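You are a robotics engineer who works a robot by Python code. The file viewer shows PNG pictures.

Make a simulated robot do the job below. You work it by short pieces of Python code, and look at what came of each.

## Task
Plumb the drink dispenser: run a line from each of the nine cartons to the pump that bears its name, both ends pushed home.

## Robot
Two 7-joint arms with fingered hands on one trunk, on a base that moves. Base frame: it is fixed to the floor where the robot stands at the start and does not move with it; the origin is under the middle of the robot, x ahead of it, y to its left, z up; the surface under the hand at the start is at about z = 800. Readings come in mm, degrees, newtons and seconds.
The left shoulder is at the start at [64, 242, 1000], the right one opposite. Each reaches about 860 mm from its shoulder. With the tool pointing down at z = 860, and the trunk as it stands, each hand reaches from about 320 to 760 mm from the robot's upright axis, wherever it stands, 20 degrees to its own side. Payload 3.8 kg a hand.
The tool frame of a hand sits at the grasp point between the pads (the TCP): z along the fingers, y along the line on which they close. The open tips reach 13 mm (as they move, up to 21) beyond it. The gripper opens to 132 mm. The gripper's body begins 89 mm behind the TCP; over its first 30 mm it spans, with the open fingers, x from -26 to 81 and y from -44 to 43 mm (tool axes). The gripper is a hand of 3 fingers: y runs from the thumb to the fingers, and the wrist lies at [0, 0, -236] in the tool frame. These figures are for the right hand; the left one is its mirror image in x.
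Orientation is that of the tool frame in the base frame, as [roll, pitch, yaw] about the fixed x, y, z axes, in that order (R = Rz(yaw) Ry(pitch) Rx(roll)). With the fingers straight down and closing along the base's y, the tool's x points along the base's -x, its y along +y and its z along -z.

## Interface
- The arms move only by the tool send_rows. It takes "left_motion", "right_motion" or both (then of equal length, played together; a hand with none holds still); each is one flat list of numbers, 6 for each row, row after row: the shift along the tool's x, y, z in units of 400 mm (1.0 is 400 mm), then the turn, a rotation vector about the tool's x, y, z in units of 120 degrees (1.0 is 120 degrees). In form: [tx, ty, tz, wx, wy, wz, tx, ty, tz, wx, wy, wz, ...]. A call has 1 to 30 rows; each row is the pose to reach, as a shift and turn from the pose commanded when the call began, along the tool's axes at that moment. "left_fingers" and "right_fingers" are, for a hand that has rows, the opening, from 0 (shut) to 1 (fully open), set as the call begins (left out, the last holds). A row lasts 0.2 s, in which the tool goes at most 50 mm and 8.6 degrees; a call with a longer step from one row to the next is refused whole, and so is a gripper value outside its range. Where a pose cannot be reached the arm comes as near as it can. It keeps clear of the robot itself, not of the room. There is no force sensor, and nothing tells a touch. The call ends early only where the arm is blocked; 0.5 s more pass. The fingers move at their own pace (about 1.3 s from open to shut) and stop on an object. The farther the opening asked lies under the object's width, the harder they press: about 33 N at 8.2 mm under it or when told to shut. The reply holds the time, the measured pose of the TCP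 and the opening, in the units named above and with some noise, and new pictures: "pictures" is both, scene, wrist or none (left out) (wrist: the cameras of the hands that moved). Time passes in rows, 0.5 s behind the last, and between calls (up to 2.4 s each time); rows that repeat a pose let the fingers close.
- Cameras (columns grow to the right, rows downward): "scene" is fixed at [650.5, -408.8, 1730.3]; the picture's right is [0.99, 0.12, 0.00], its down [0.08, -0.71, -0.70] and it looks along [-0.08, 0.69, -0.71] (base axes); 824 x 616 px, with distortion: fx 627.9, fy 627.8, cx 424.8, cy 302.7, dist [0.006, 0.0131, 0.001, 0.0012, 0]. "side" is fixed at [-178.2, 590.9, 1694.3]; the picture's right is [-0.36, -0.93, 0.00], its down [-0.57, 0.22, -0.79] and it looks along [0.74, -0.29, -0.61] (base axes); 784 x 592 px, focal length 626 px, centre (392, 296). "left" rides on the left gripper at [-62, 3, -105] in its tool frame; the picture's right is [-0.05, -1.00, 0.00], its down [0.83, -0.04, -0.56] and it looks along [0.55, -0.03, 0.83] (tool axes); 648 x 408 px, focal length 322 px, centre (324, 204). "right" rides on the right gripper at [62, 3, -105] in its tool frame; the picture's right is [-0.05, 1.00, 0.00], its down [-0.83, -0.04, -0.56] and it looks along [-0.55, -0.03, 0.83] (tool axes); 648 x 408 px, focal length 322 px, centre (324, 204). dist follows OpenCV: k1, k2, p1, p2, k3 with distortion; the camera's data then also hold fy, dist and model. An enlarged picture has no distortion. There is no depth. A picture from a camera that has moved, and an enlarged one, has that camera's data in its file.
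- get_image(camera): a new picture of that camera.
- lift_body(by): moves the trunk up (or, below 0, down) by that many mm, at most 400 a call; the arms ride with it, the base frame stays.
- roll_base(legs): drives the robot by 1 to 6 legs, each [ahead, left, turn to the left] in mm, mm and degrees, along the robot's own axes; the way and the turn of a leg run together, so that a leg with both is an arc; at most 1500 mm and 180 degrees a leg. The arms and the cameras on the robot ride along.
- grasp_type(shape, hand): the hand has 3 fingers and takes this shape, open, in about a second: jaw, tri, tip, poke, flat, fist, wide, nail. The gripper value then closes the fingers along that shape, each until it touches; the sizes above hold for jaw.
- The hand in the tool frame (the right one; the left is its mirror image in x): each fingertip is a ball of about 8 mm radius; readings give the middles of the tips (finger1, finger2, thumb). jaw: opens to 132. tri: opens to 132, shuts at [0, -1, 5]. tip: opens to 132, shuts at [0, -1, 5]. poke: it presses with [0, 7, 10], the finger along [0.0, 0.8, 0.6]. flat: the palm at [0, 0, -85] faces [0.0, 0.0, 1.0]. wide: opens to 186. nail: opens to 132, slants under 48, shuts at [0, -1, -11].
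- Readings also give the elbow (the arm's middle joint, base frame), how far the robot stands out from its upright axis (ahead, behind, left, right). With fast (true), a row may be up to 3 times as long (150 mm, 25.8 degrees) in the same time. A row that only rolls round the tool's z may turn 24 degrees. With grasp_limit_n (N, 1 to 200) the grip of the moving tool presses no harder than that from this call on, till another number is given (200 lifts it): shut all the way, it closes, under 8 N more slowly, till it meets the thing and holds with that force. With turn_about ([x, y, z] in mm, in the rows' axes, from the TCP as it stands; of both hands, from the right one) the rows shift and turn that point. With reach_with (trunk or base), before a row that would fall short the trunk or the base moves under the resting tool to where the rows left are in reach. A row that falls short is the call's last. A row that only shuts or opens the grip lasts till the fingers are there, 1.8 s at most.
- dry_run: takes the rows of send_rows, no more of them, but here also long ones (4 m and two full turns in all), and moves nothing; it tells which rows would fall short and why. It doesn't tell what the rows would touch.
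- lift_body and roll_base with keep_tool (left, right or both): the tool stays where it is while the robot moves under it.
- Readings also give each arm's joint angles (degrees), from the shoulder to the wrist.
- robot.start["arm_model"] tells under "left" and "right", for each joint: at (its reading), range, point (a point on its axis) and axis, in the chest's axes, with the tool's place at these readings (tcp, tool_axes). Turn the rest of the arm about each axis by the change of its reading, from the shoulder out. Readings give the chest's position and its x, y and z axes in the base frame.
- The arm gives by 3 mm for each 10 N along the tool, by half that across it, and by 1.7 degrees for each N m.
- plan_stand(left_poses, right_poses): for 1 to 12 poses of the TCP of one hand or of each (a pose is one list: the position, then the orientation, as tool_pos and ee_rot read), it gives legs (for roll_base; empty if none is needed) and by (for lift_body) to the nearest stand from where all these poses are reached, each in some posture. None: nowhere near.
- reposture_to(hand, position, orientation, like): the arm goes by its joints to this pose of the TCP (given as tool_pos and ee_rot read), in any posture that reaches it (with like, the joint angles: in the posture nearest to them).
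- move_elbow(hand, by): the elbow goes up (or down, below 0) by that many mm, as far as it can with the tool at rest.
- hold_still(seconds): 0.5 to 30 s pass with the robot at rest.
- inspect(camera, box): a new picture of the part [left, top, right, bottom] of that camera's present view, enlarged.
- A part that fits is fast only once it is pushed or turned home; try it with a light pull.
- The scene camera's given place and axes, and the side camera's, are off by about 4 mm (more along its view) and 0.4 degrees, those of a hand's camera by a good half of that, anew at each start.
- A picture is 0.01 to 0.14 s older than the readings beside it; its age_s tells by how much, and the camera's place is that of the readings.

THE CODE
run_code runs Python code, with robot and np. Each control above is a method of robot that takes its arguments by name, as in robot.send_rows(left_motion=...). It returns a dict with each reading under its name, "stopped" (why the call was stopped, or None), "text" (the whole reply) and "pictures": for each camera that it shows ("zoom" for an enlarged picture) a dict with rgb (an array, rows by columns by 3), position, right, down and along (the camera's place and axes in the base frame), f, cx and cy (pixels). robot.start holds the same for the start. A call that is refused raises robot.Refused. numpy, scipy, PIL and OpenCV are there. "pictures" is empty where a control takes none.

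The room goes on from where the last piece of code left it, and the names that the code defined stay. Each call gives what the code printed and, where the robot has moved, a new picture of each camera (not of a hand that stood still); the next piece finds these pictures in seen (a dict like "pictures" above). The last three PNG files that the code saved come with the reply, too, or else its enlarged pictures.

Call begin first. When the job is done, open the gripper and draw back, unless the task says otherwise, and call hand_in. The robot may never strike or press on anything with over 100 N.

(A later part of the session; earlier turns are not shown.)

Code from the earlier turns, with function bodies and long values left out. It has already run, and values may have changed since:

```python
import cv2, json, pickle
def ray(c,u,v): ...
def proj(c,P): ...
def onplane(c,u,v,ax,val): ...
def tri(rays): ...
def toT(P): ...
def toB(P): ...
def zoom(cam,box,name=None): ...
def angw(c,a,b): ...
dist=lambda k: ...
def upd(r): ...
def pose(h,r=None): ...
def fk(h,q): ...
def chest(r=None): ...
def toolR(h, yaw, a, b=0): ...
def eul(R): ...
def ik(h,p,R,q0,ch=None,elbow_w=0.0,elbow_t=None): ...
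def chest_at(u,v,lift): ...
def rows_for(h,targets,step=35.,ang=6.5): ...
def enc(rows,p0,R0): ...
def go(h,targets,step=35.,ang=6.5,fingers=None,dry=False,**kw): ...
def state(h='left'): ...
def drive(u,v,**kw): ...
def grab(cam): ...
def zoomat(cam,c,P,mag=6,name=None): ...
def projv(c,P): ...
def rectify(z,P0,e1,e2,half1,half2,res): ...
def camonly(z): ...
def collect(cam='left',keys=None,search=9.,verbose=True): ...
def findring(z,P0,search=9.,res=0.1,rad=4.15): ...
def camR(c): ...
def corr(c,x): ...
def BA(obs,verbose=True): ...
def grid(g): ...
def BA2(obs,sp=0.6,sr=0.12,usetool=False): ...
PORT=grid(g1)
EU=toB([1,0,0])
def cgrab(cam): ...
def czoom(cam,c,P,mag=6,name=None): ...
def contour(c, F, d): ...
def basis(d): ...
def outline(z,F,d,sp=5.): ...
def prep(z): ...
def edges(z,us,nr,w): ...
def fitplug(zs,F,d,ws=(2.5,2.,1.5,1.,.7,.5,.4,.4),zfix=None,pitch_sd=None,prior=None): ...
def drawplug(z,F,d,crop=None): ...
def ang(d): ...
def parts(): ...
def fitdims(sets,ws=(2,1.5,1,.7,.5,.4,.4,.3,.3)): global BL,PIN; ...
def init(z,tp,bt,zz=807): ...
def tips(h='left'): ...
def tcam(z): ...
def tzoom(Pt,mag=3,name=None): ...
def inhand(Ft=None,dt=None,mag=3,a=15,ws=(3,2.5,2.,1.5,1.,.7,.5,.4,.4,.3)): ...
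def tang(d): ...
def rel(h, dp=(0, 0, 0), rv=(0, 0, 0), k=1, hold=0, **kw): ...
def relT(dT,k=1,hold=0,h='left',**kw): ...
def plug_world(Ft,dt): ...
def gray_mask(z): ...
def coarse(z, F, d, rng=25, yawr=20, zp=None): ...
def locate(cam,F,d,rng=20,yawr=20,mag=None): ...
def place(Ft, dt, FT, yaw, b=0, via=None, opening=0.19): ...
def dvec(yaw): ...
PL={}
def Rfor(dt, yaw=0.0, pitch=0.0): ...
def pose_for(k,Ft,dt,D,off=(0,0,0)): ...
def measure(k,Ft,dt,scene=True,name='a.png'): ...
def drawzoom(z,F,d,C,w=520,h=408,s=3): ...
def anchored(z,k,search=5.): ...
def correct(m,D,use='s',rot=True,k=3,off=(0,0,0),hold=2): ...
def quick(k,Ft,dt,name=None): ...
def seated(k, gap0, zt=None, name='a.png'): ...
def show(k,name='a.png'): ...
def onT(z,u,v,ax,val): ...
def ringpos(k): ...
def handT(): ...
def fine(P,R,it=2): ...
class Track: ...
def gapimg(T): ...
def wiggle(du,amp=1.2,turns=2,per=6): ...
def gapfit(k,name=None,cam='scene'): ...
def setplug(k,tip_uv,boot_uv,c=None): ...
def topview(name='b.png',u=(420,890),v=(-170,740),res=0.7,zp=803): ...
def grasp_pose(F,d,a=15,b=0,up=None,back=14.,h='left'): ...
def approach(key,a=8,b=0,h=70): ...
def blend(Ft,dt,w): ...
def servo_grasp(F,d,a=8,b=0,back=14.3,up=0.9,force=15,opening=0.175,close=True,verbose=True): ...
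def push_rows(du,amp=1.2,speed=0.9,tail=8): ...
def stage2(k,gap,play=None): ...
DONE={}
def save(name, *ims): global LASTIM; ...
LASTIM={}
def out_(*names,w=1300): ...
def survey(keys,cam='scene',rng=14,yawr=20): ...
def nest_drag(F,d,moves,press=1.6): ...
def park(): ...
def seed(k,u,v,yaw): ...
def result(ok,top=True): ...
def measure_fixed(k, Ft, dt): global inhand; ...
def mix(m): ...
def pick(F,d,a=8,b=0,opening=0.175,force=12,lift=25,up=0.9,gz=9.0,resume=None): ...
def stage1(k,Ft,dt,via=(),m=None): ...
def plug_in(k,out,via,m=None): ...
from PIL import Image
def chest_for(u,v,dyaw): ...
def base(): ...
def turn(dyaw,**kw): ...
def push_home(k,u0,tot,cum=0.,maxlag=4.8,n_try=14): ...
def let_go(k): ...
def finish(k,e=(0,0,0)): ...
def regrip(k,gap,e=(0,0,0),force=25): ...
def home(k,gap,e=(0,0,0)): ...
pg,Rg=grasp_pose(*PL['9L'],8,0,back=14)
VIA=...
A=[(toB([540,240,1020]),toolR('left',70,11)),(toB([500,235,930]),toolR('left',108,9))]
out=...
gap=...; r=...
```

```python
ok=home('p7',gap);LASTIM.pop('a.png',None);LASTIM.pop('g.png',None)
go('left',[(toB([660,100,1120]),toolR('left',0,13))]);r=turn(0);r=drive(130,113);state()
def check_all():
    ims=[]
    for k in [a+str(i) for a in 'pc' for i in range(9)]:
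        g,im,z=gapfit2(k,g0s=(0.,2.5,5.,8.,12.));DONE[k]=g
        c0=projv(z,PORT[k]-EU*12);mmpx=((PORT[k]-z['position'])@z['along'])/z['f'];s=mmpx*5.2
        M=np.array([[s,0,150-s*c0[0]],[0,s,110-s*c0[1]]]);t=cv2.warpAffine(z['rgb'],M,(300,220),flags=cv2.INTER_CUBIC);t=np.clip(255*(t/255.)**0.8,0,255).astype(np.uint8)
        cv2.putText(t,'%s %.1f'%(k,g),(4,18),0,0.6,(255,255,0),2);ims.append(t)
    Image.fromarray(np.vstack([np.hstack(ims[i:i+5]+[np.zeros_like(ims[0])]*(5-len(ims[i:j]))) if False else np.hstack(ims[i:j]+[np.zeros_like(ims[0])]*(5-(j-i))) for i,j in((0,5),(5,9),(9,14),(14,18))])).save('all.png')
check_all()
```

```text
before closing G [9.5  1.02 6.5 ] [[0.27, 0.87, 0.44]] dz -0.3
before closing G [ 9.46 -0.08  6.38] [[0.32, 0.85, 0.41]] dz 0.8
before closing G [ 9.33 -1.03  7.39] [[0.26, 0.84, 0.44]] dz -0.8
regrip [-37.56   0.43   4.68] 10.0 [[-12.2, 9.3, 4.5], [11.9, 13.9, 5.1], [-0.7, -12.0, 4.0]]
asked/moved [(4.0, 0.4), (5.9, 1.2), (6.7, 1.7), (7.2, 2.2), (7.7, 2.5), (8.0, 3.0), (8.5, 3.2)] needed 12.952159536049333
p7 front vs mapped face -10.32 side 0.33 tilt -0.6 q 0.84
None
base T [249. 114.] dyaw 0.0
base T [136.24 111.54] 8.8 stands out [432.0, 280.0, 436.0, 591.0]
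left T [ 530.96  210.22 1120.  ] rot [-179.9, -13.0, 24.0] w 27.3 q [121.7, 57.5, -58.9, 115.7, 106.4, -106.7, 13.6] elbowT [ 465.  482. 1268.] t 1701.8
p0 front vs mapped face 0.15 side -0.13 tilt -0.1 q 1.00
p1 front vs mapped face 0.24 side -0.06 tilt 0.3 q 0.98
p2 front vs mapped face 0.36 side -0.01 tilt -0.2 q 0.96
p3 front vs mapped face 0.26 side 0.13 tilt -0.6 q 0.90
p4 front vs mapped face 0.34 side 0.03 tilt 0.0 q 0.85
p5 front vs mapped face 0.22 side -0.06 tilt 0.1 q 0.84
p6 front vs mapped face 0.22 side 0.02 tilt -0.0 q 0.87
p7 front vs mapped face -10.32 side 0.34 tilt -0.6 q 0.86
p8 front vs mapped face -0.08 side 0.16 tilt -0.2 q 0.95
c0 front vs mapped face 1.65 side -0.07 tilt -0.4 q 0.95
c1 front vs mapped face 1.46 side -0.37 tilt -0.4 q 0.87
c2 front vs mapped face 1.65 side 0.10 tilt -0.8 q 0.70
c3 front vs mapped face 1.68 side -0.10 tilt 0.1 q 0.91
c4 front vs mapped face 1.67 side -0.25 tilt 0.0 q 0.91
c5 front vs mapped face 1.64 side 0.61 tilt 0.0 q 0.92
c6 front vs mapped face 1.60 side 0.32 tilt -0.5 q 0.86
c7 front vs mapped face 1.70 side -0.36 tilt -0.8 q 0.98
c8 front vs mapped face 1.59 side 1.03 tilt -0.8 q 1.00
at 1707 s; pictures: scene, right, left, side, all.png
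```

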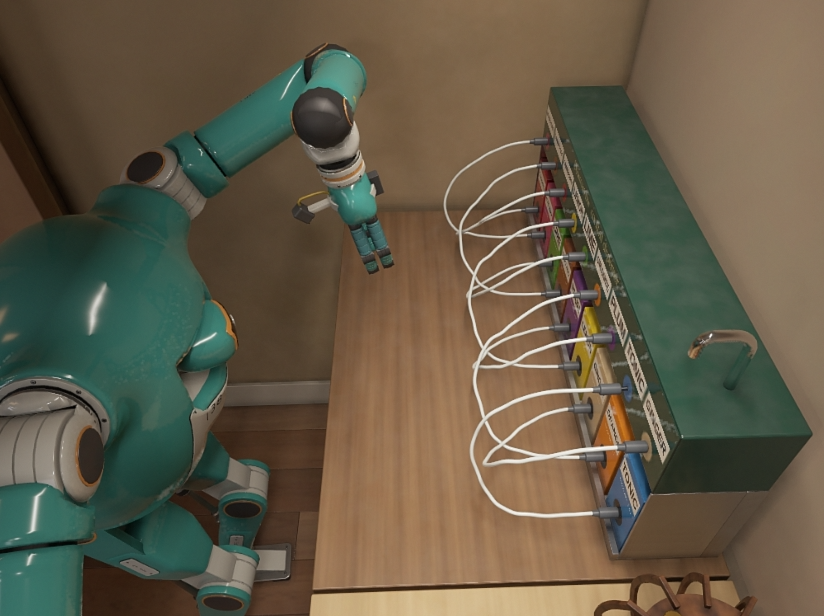

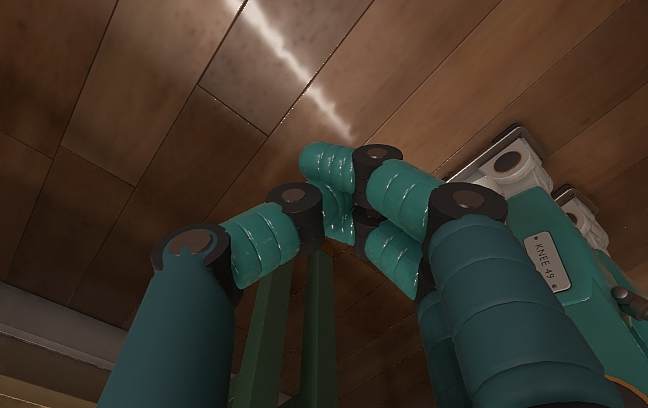

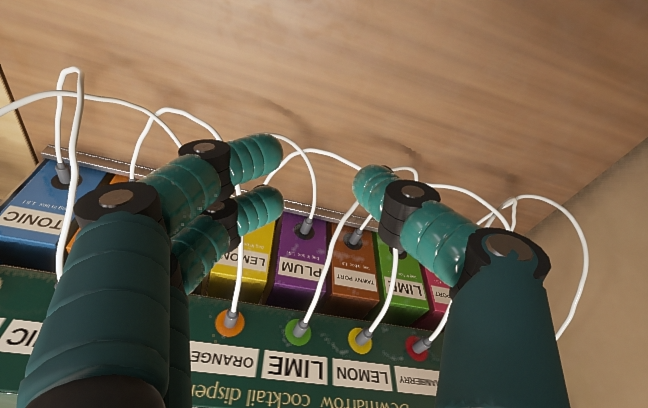

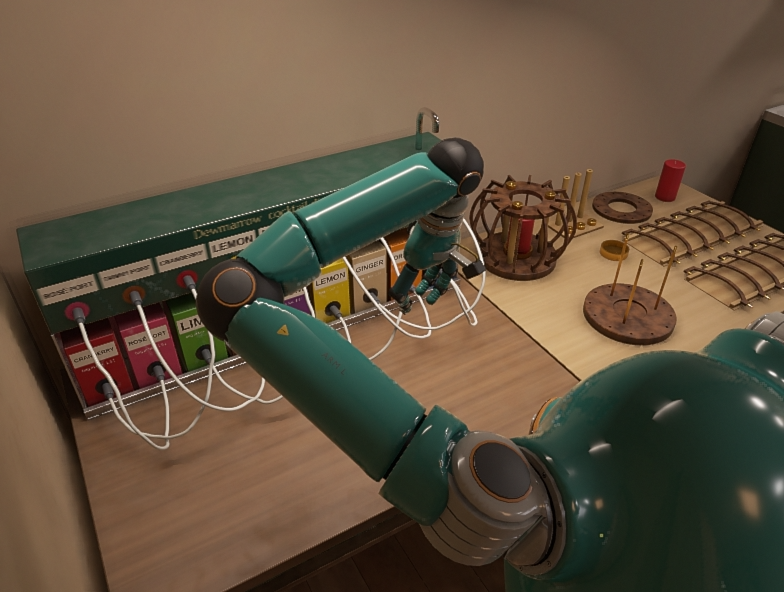

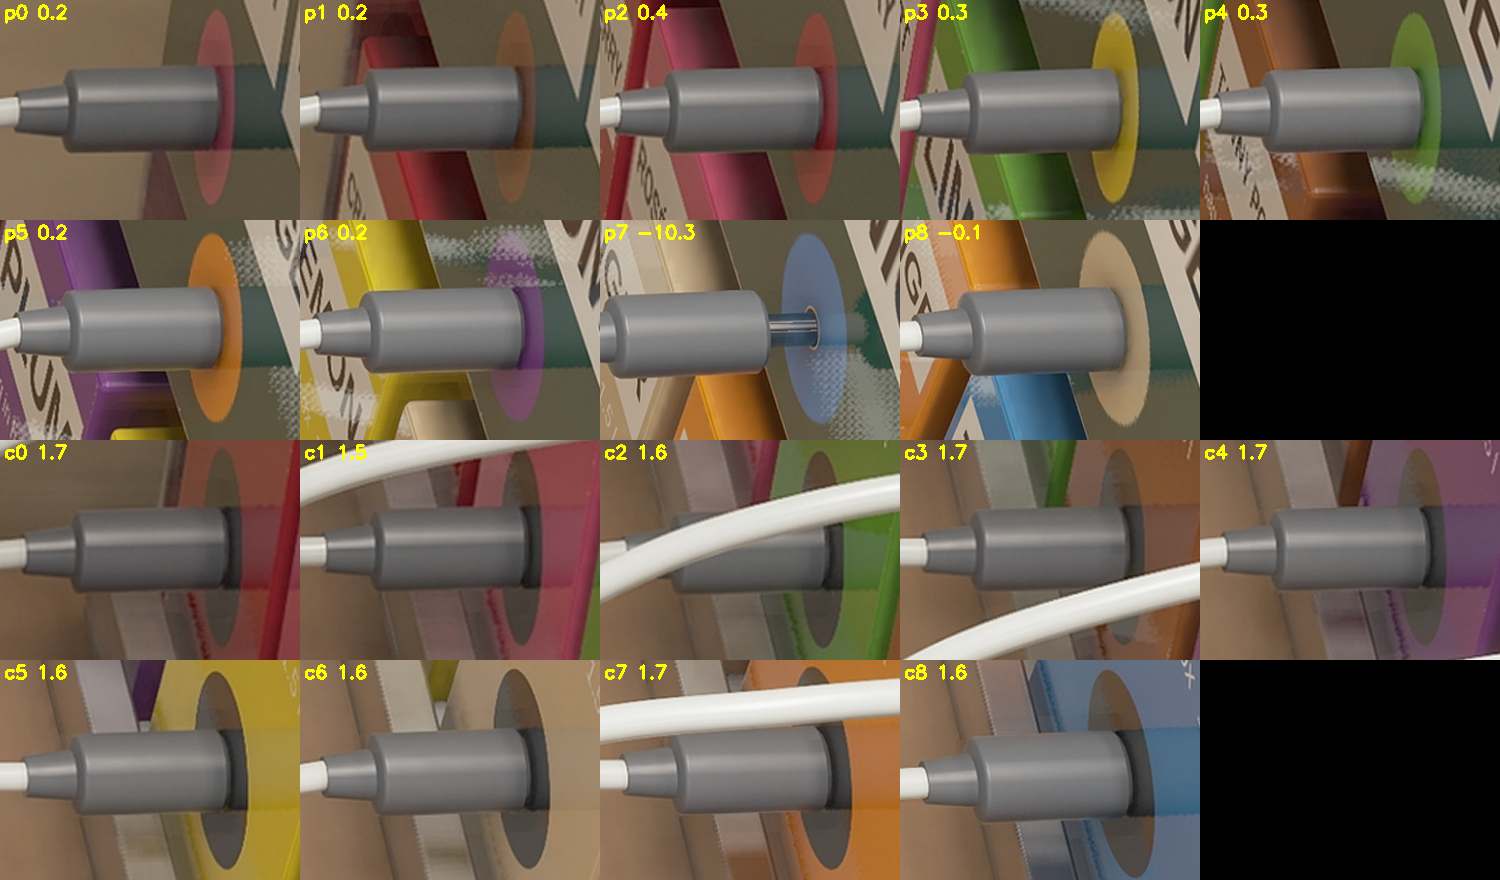

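```python
r=drive(252,113);r=turn(-15)
go('left',[(toB([700,40,1120]),toolR('left',0,13)),(toB([775,15,1110]),toolR('left',0,13))],fingers=0.17)
u0=regrip('p7',10.3,e=(0,0,0.8))
if u0 is not None:
    adv=push_home('p7',u0,11.3,maxlag=5.8,n_try=16);let_go('p7')
out_('b.png','c.png',w=900)
```

```text
base T [247.12 113.14] 8.9 stands out [438.0, 280.0, 435.0, 591.0]
None
base T [247. 111.] dyaw -15.0
before closing G [9.33 0.8  5.99] [[0.25, 0.87, 0.29]] dz -0.9
before closing G [ 9.55 -0.15  4.91] [[0.18, 0.87, 0.35]] dz -0.1
before closing G [ 9.54 -0.14  4.95] [[0.22, 0.89, 0.47]] dz -0.1
regrip [-35.84   0.59   3.17] 9.4 [[-12.1, 9.2, 5.7], [11.9, 14.5, 4.7], [0.3, -12.7, 3.7]]
asked/moved [(4.0, 1.0), (7.5, 0.9), (7.5, 2.8), (9.3, 3.8), (10.3, 4.8), (11.3, 5.2), (11.7, 6.9), (13.4, 8.9), (15.4, 10.4), (16.9, 11.7), (18.2, 11.9)] needed 11.3
p7 front vs mapped face 0.24 side 0.03 tilt -0.1 q 0.97
at 1749 s; pictures: scene, right, left, side, out.png
```

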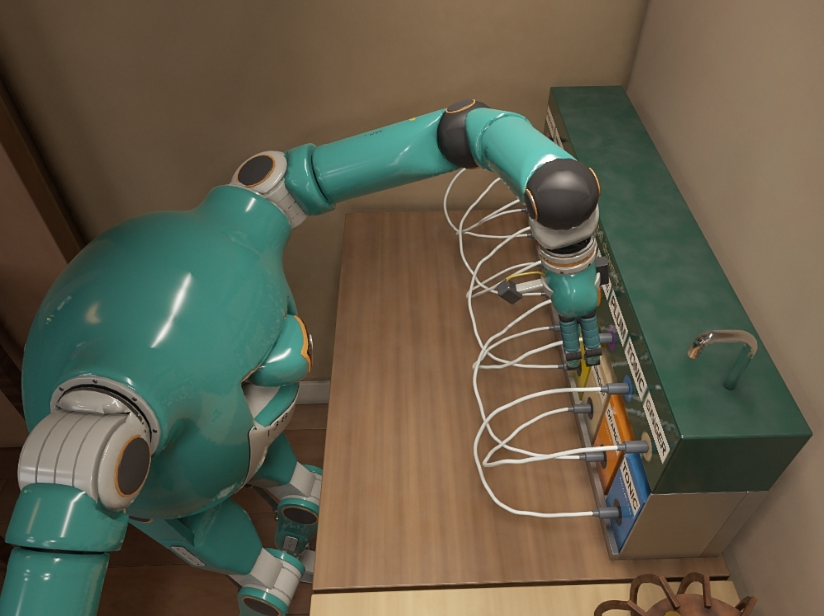

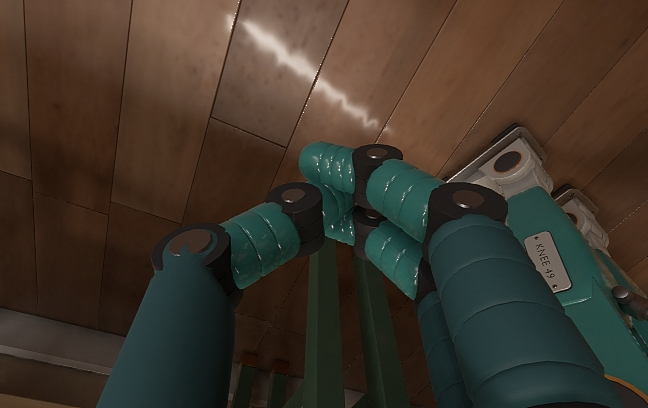

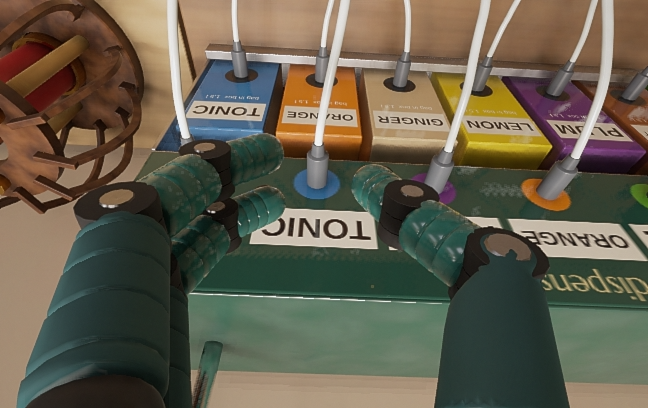

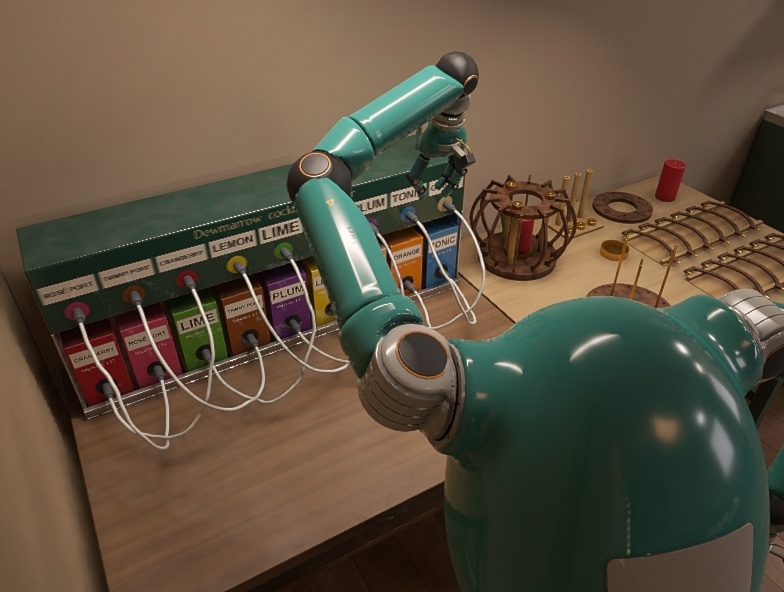

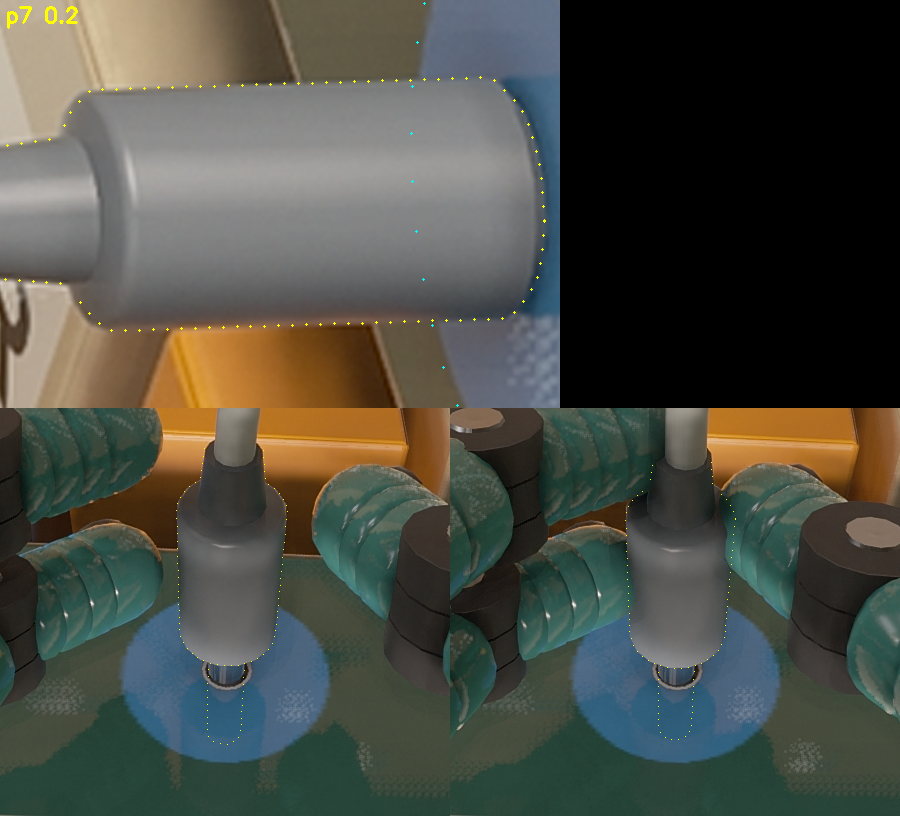

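```python
go('left',[(toB([680,110,1120]),toolR('left',0,13))])
for k in('p8','p8','p8','p7','p7','p6','c1','c1'): gapfit2(k,g0s=(-1.,0.,1.))
ims=[]
for k in('p6','p7','p8'):
    z=czoom('scene',cgrab('scene'),PORT[k]-EU*15,6);c0=projv(z,PORT[k]-EU*5);mmpx=((PORT[k]-z['position'])@z['along'])/z['f'];s=mmpx*13
    M=np.array([[s,0,230-s*c0[0]],[0,s,260-s*c0[1]]]);t=cv2.warpAffine(z['rgb'],M,(460,520),flags=cv2.INTER_CUBIC);ims.append(t)
Image.fromarray(np.hstack(ims)).save('cmp.png')
```

```text
p8 front vs mapped face 0.13 side 0.14 tilt -0.2 q 0.96
p8 front vs mapped face 0.20 side 0.14 tilt -0.2 q 0.95
p8 front vs mapped face 0.22 side 0.15 tilt -0.2 q 0.89
p7 front vs mapped face 0.25 side 0.03 tilt -0.1 q 0.99
p7 front vs mapped face 0.24 side 0.02 tilt -0.1 q 0.97
p6 front vs mapped face 0.23 side 0.02 tilt -0.0 q 0.89
c1 front vs mapped face 1.50 side -0.37 tilt -0.4 q 0.85
c1 front vs mapped face 1.51 side -0.37 tilt -0.4 q 0.88
at 1755 s; pictures: scene, left, side, cmp.png
```

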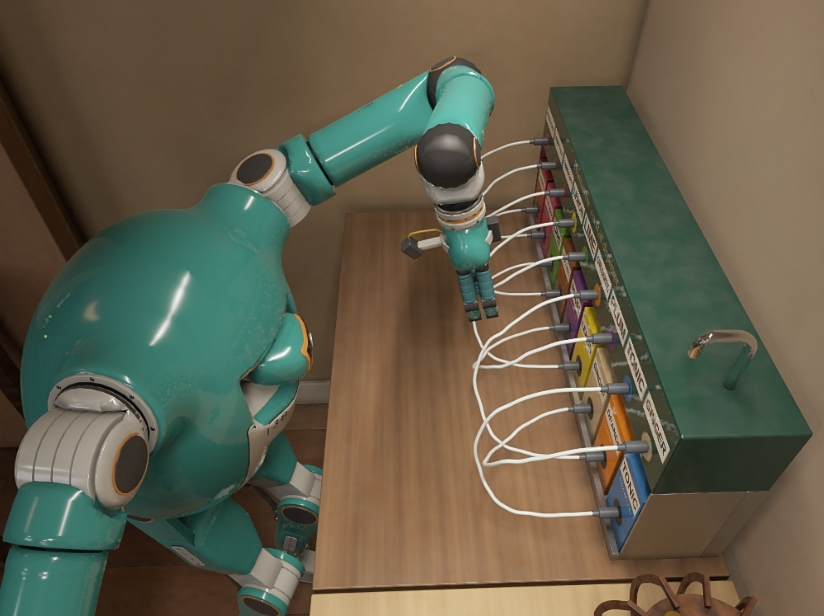

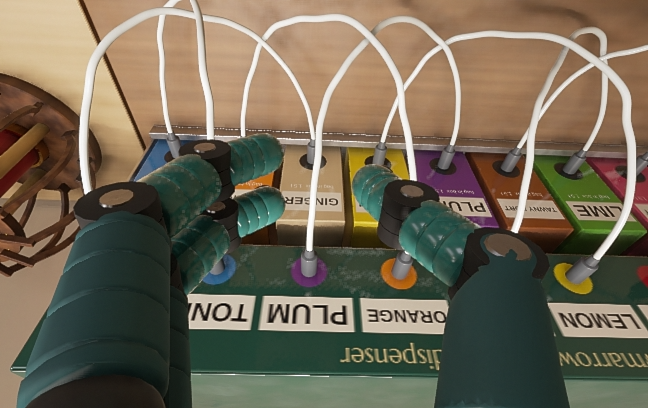

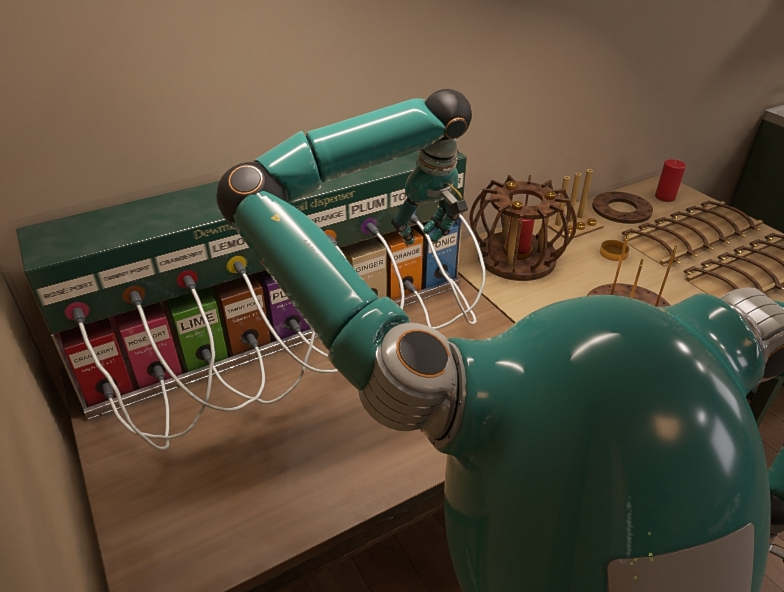

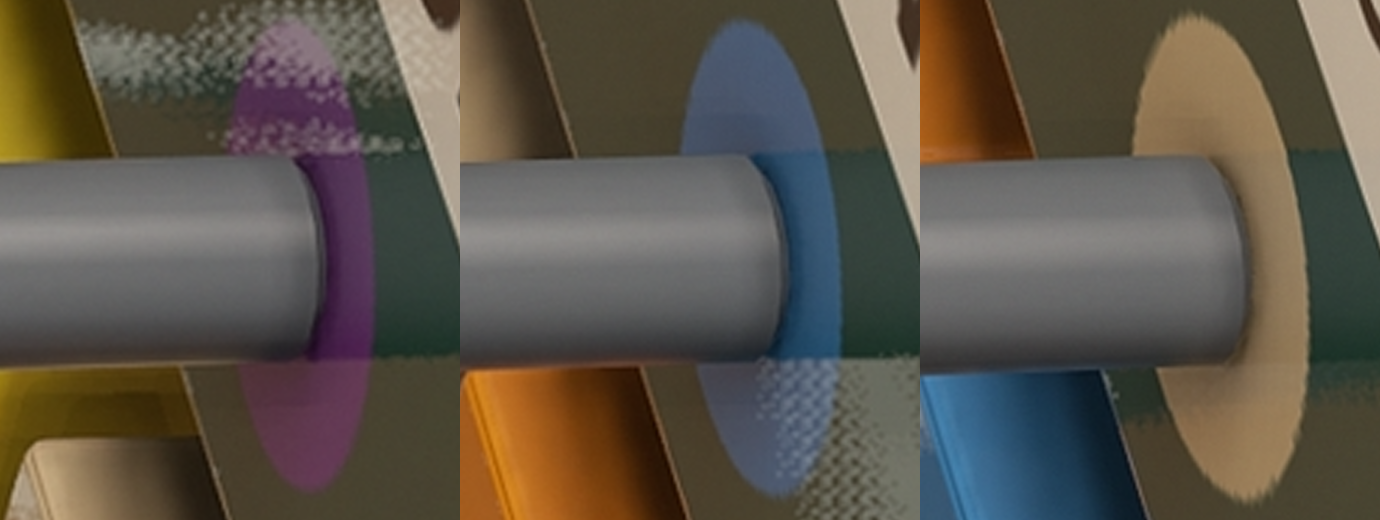

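```python
r=turn(0);r=drive(100,100)
go('left',[(toB([470,260,1000]),toolR('left',10,5))],fingers=1.0)
r=drive(20,40);state()
upd(robot.send_rows(right_motion=[0]*6*7,right_fingers=1.0));robot.hold_still(seconds=10)
check_all()
z=zoom('side',[10,150,500,470]);Image.fromarray(z['rgb']).resize((1470,int(1470*z['rgb'].shape[0]/z['rgb'].shape[1])),Image.LANCZOS).save('final.png')
p0=robot.start['pictures'];print(list(p0))
now=robot.get_image(camera='side')['pictures']['side']['rgb']
if 'side' in p0: Image.fromarray(np.hstack([p0['side']['rgb'],now])).save('ba.png')
```

```text
None
base T [251. 114.] dyaw -0.3
base T [ 97.97 100.52] 8.3 stands out [450.0, 280.0, 445.0, 588.0]
base T [19.8  36.76] 8.3 stands out [406.0, 280.0, 514.0, 588.0]
left T [393.6  197.95 998.8 ] rot [179.9, -5.1, 18.4] w 130.9 q [104.8, 71.6, -66.0, 131.3, 100.7, -91.3, 4.2] elbowT [ 317.  488. 1222.] t 1763.2
p0 front vs mapped face 0.15 side -0.13 tilt -0.1 q 1.00
p1 front vs mapped face 0.25 side -0.07 tilt 0.2 q 0.98
p2 front vs mapped face 0.36 side -0.01 tilt -0.2 q 0.96
p3 front vs mapped face 0.24 side 0.13 tilt -0.6 q 0.92
p4 front vs mapped face 0.34 side 0.03 tilt 0.0 q 0.89
p5 front vs mapped face 0.23 side -0.06 tilt 0.1 q 0.86
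p6 front vs mapped face 0.22 side 0.02 tilt -0.0 q 0.89
p7 front vs mapped face 0.24 side 0.03 tilt -0.1 q 0.99
p8 front vs mapped face 0.20 side 0.14 tilt -0.2 q 0.89
c0 front vs mapped face 1.65 side -0.08 tilt -0.4 q 0.95
c1 front vs mapped face 1.51 side -0.38 tilt -0.4 q 0.85
c2 front vs mapped face 1.64 side 0.15 tilt -0.6 q 0.60
c3 front vs mapped face 1.64 side -0.11 tilt 0.1 q 0.89
c4 front vs mapped face 1.66 side -0.24 tilt 0.0 q 0.94
c5 front vs mapped face 1.66 side 0.61 tilt 0.0 q 0.90
c6 front vs mapped face 1.59 side 0.33 tilt -0.4 q 0.85
c7 front vs mapped face 1.70 side -0.35 tilt -0.8 q 0.97
c8 front vs mapped face 1.58 side 1.06 tilt -0.8 q 0.97
['scene', 'right', 'left', 'side']
at 1775 s; pictures: scene, right, left, side, all.png, final.png, ba.png
```

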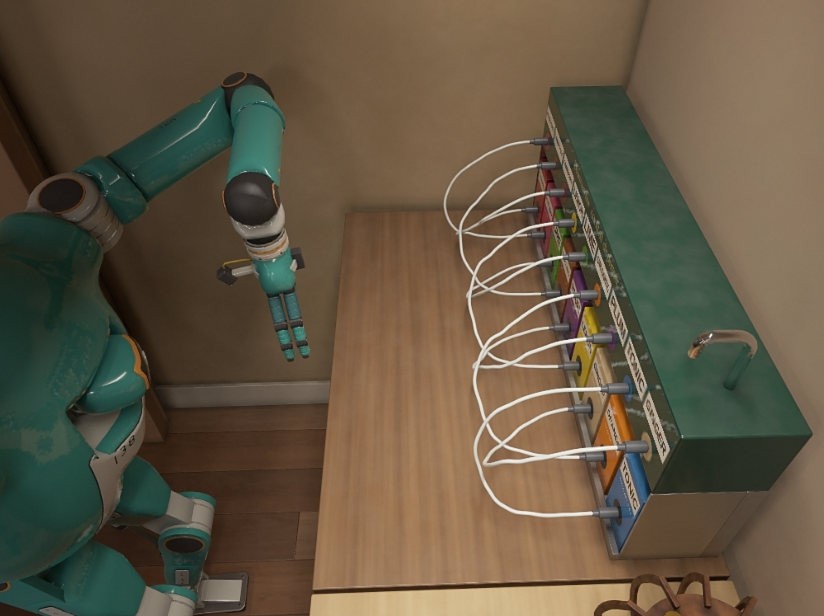

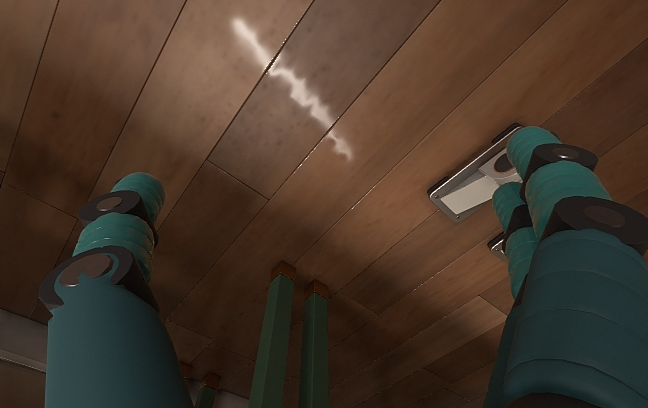

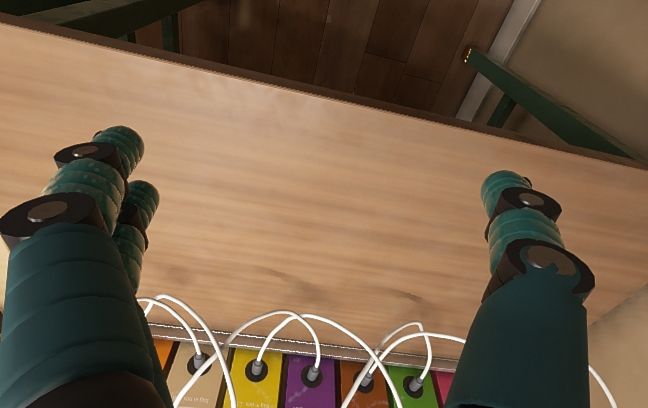

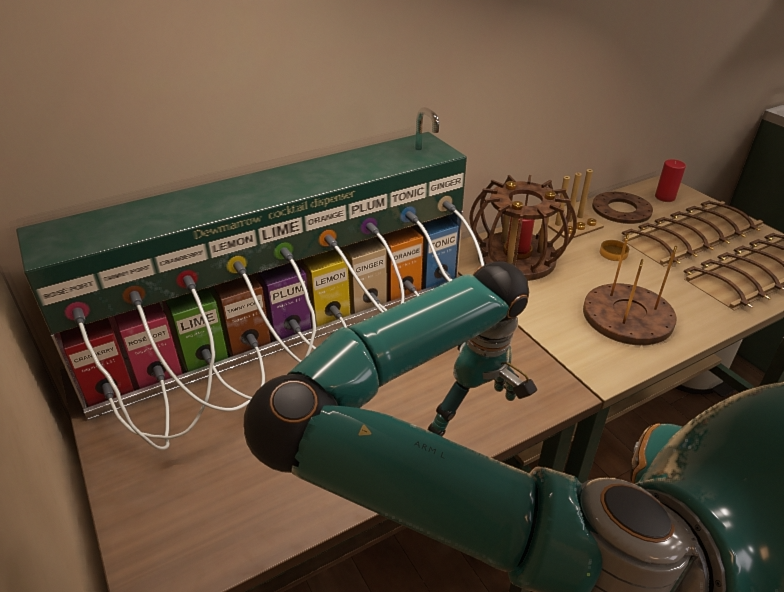

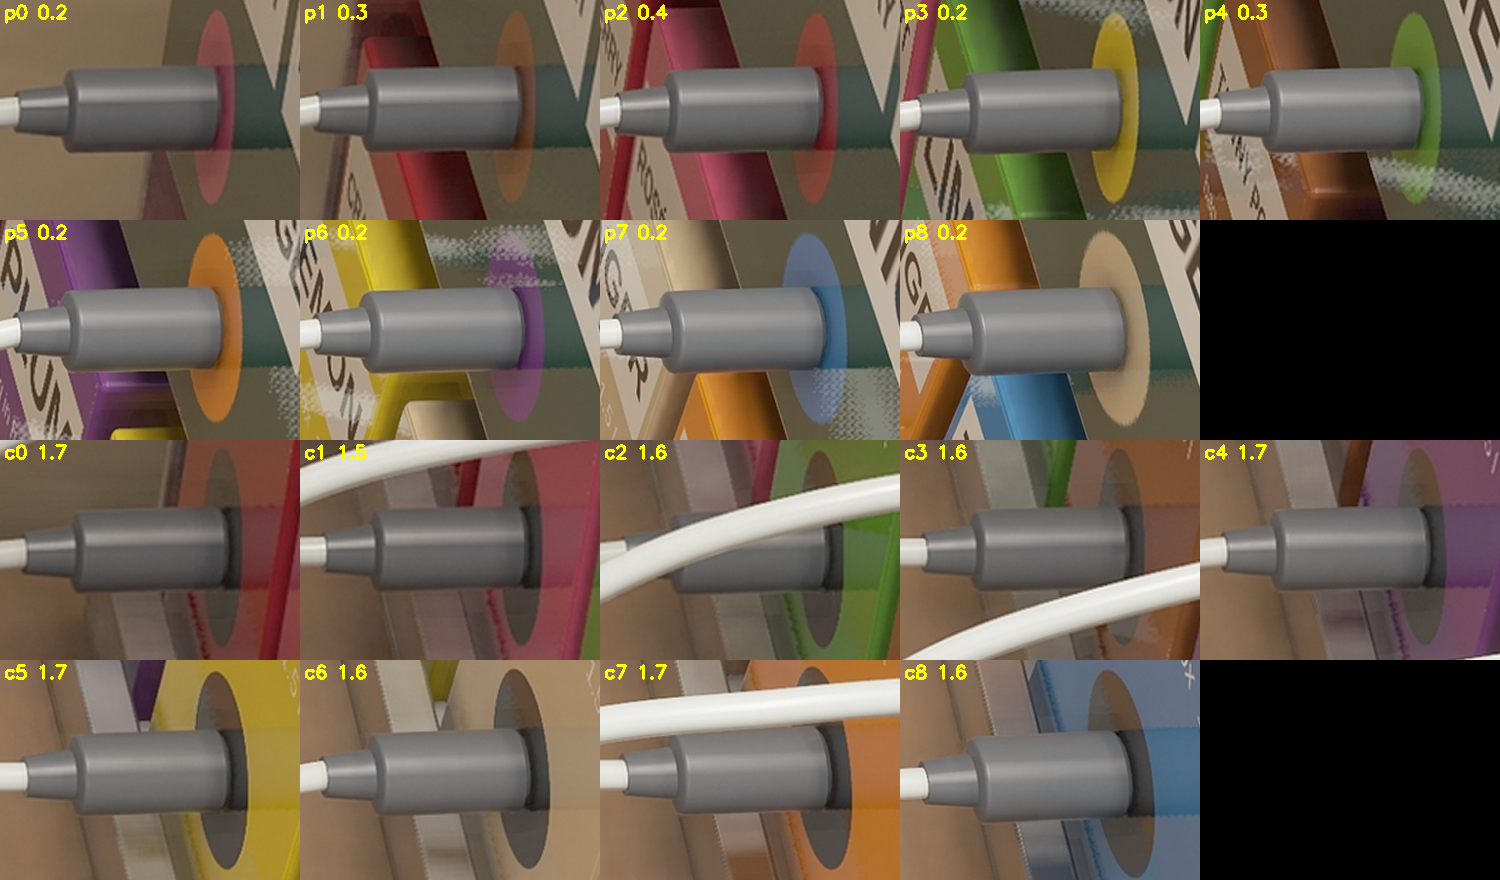

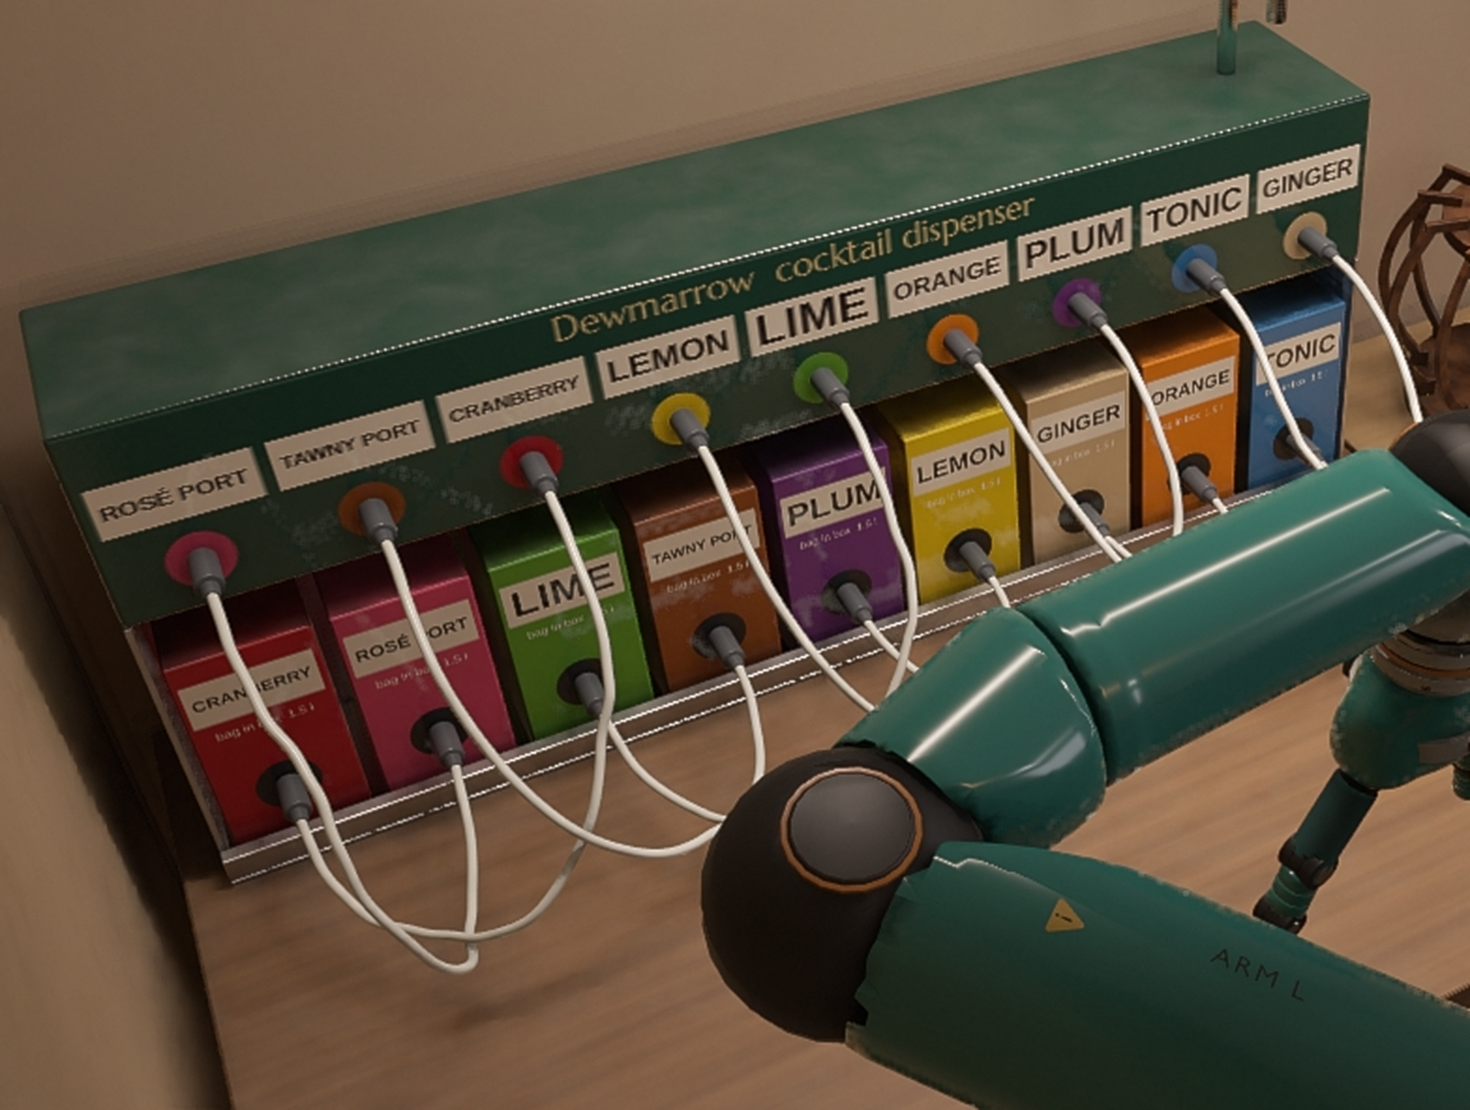

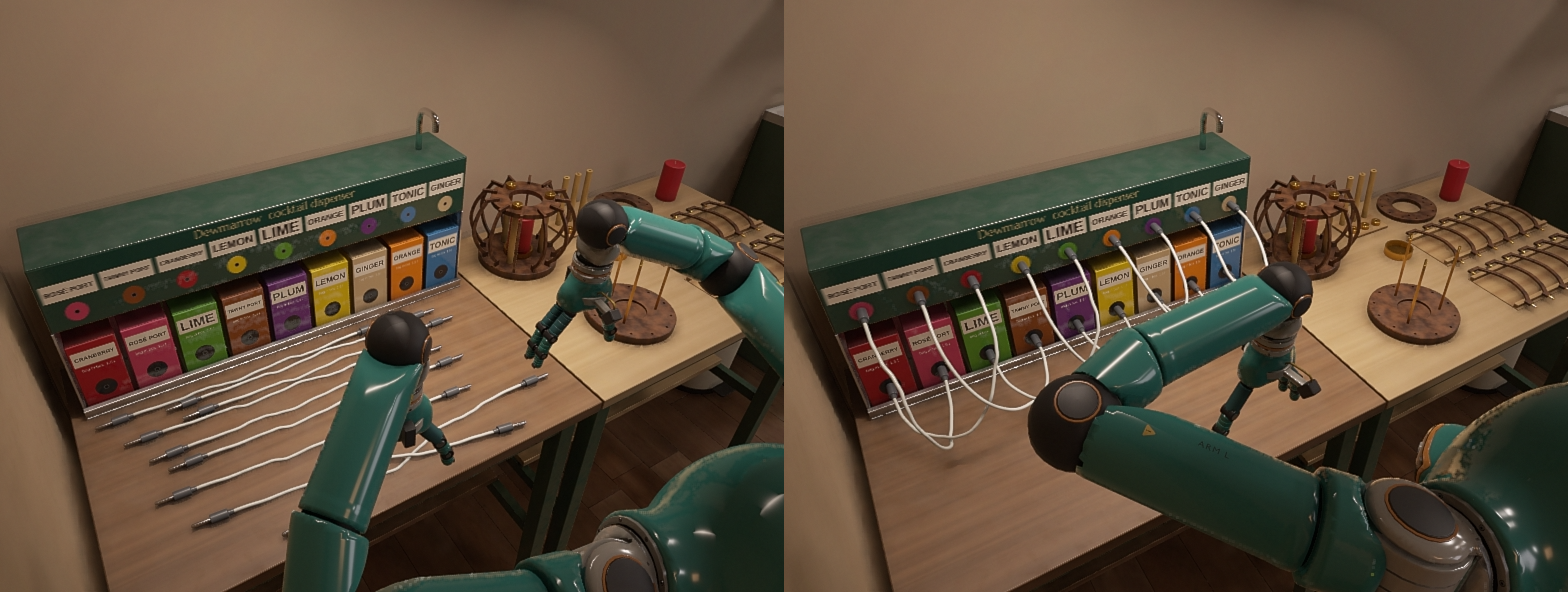

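Request:
hand_in()

```text
Handed in.
```

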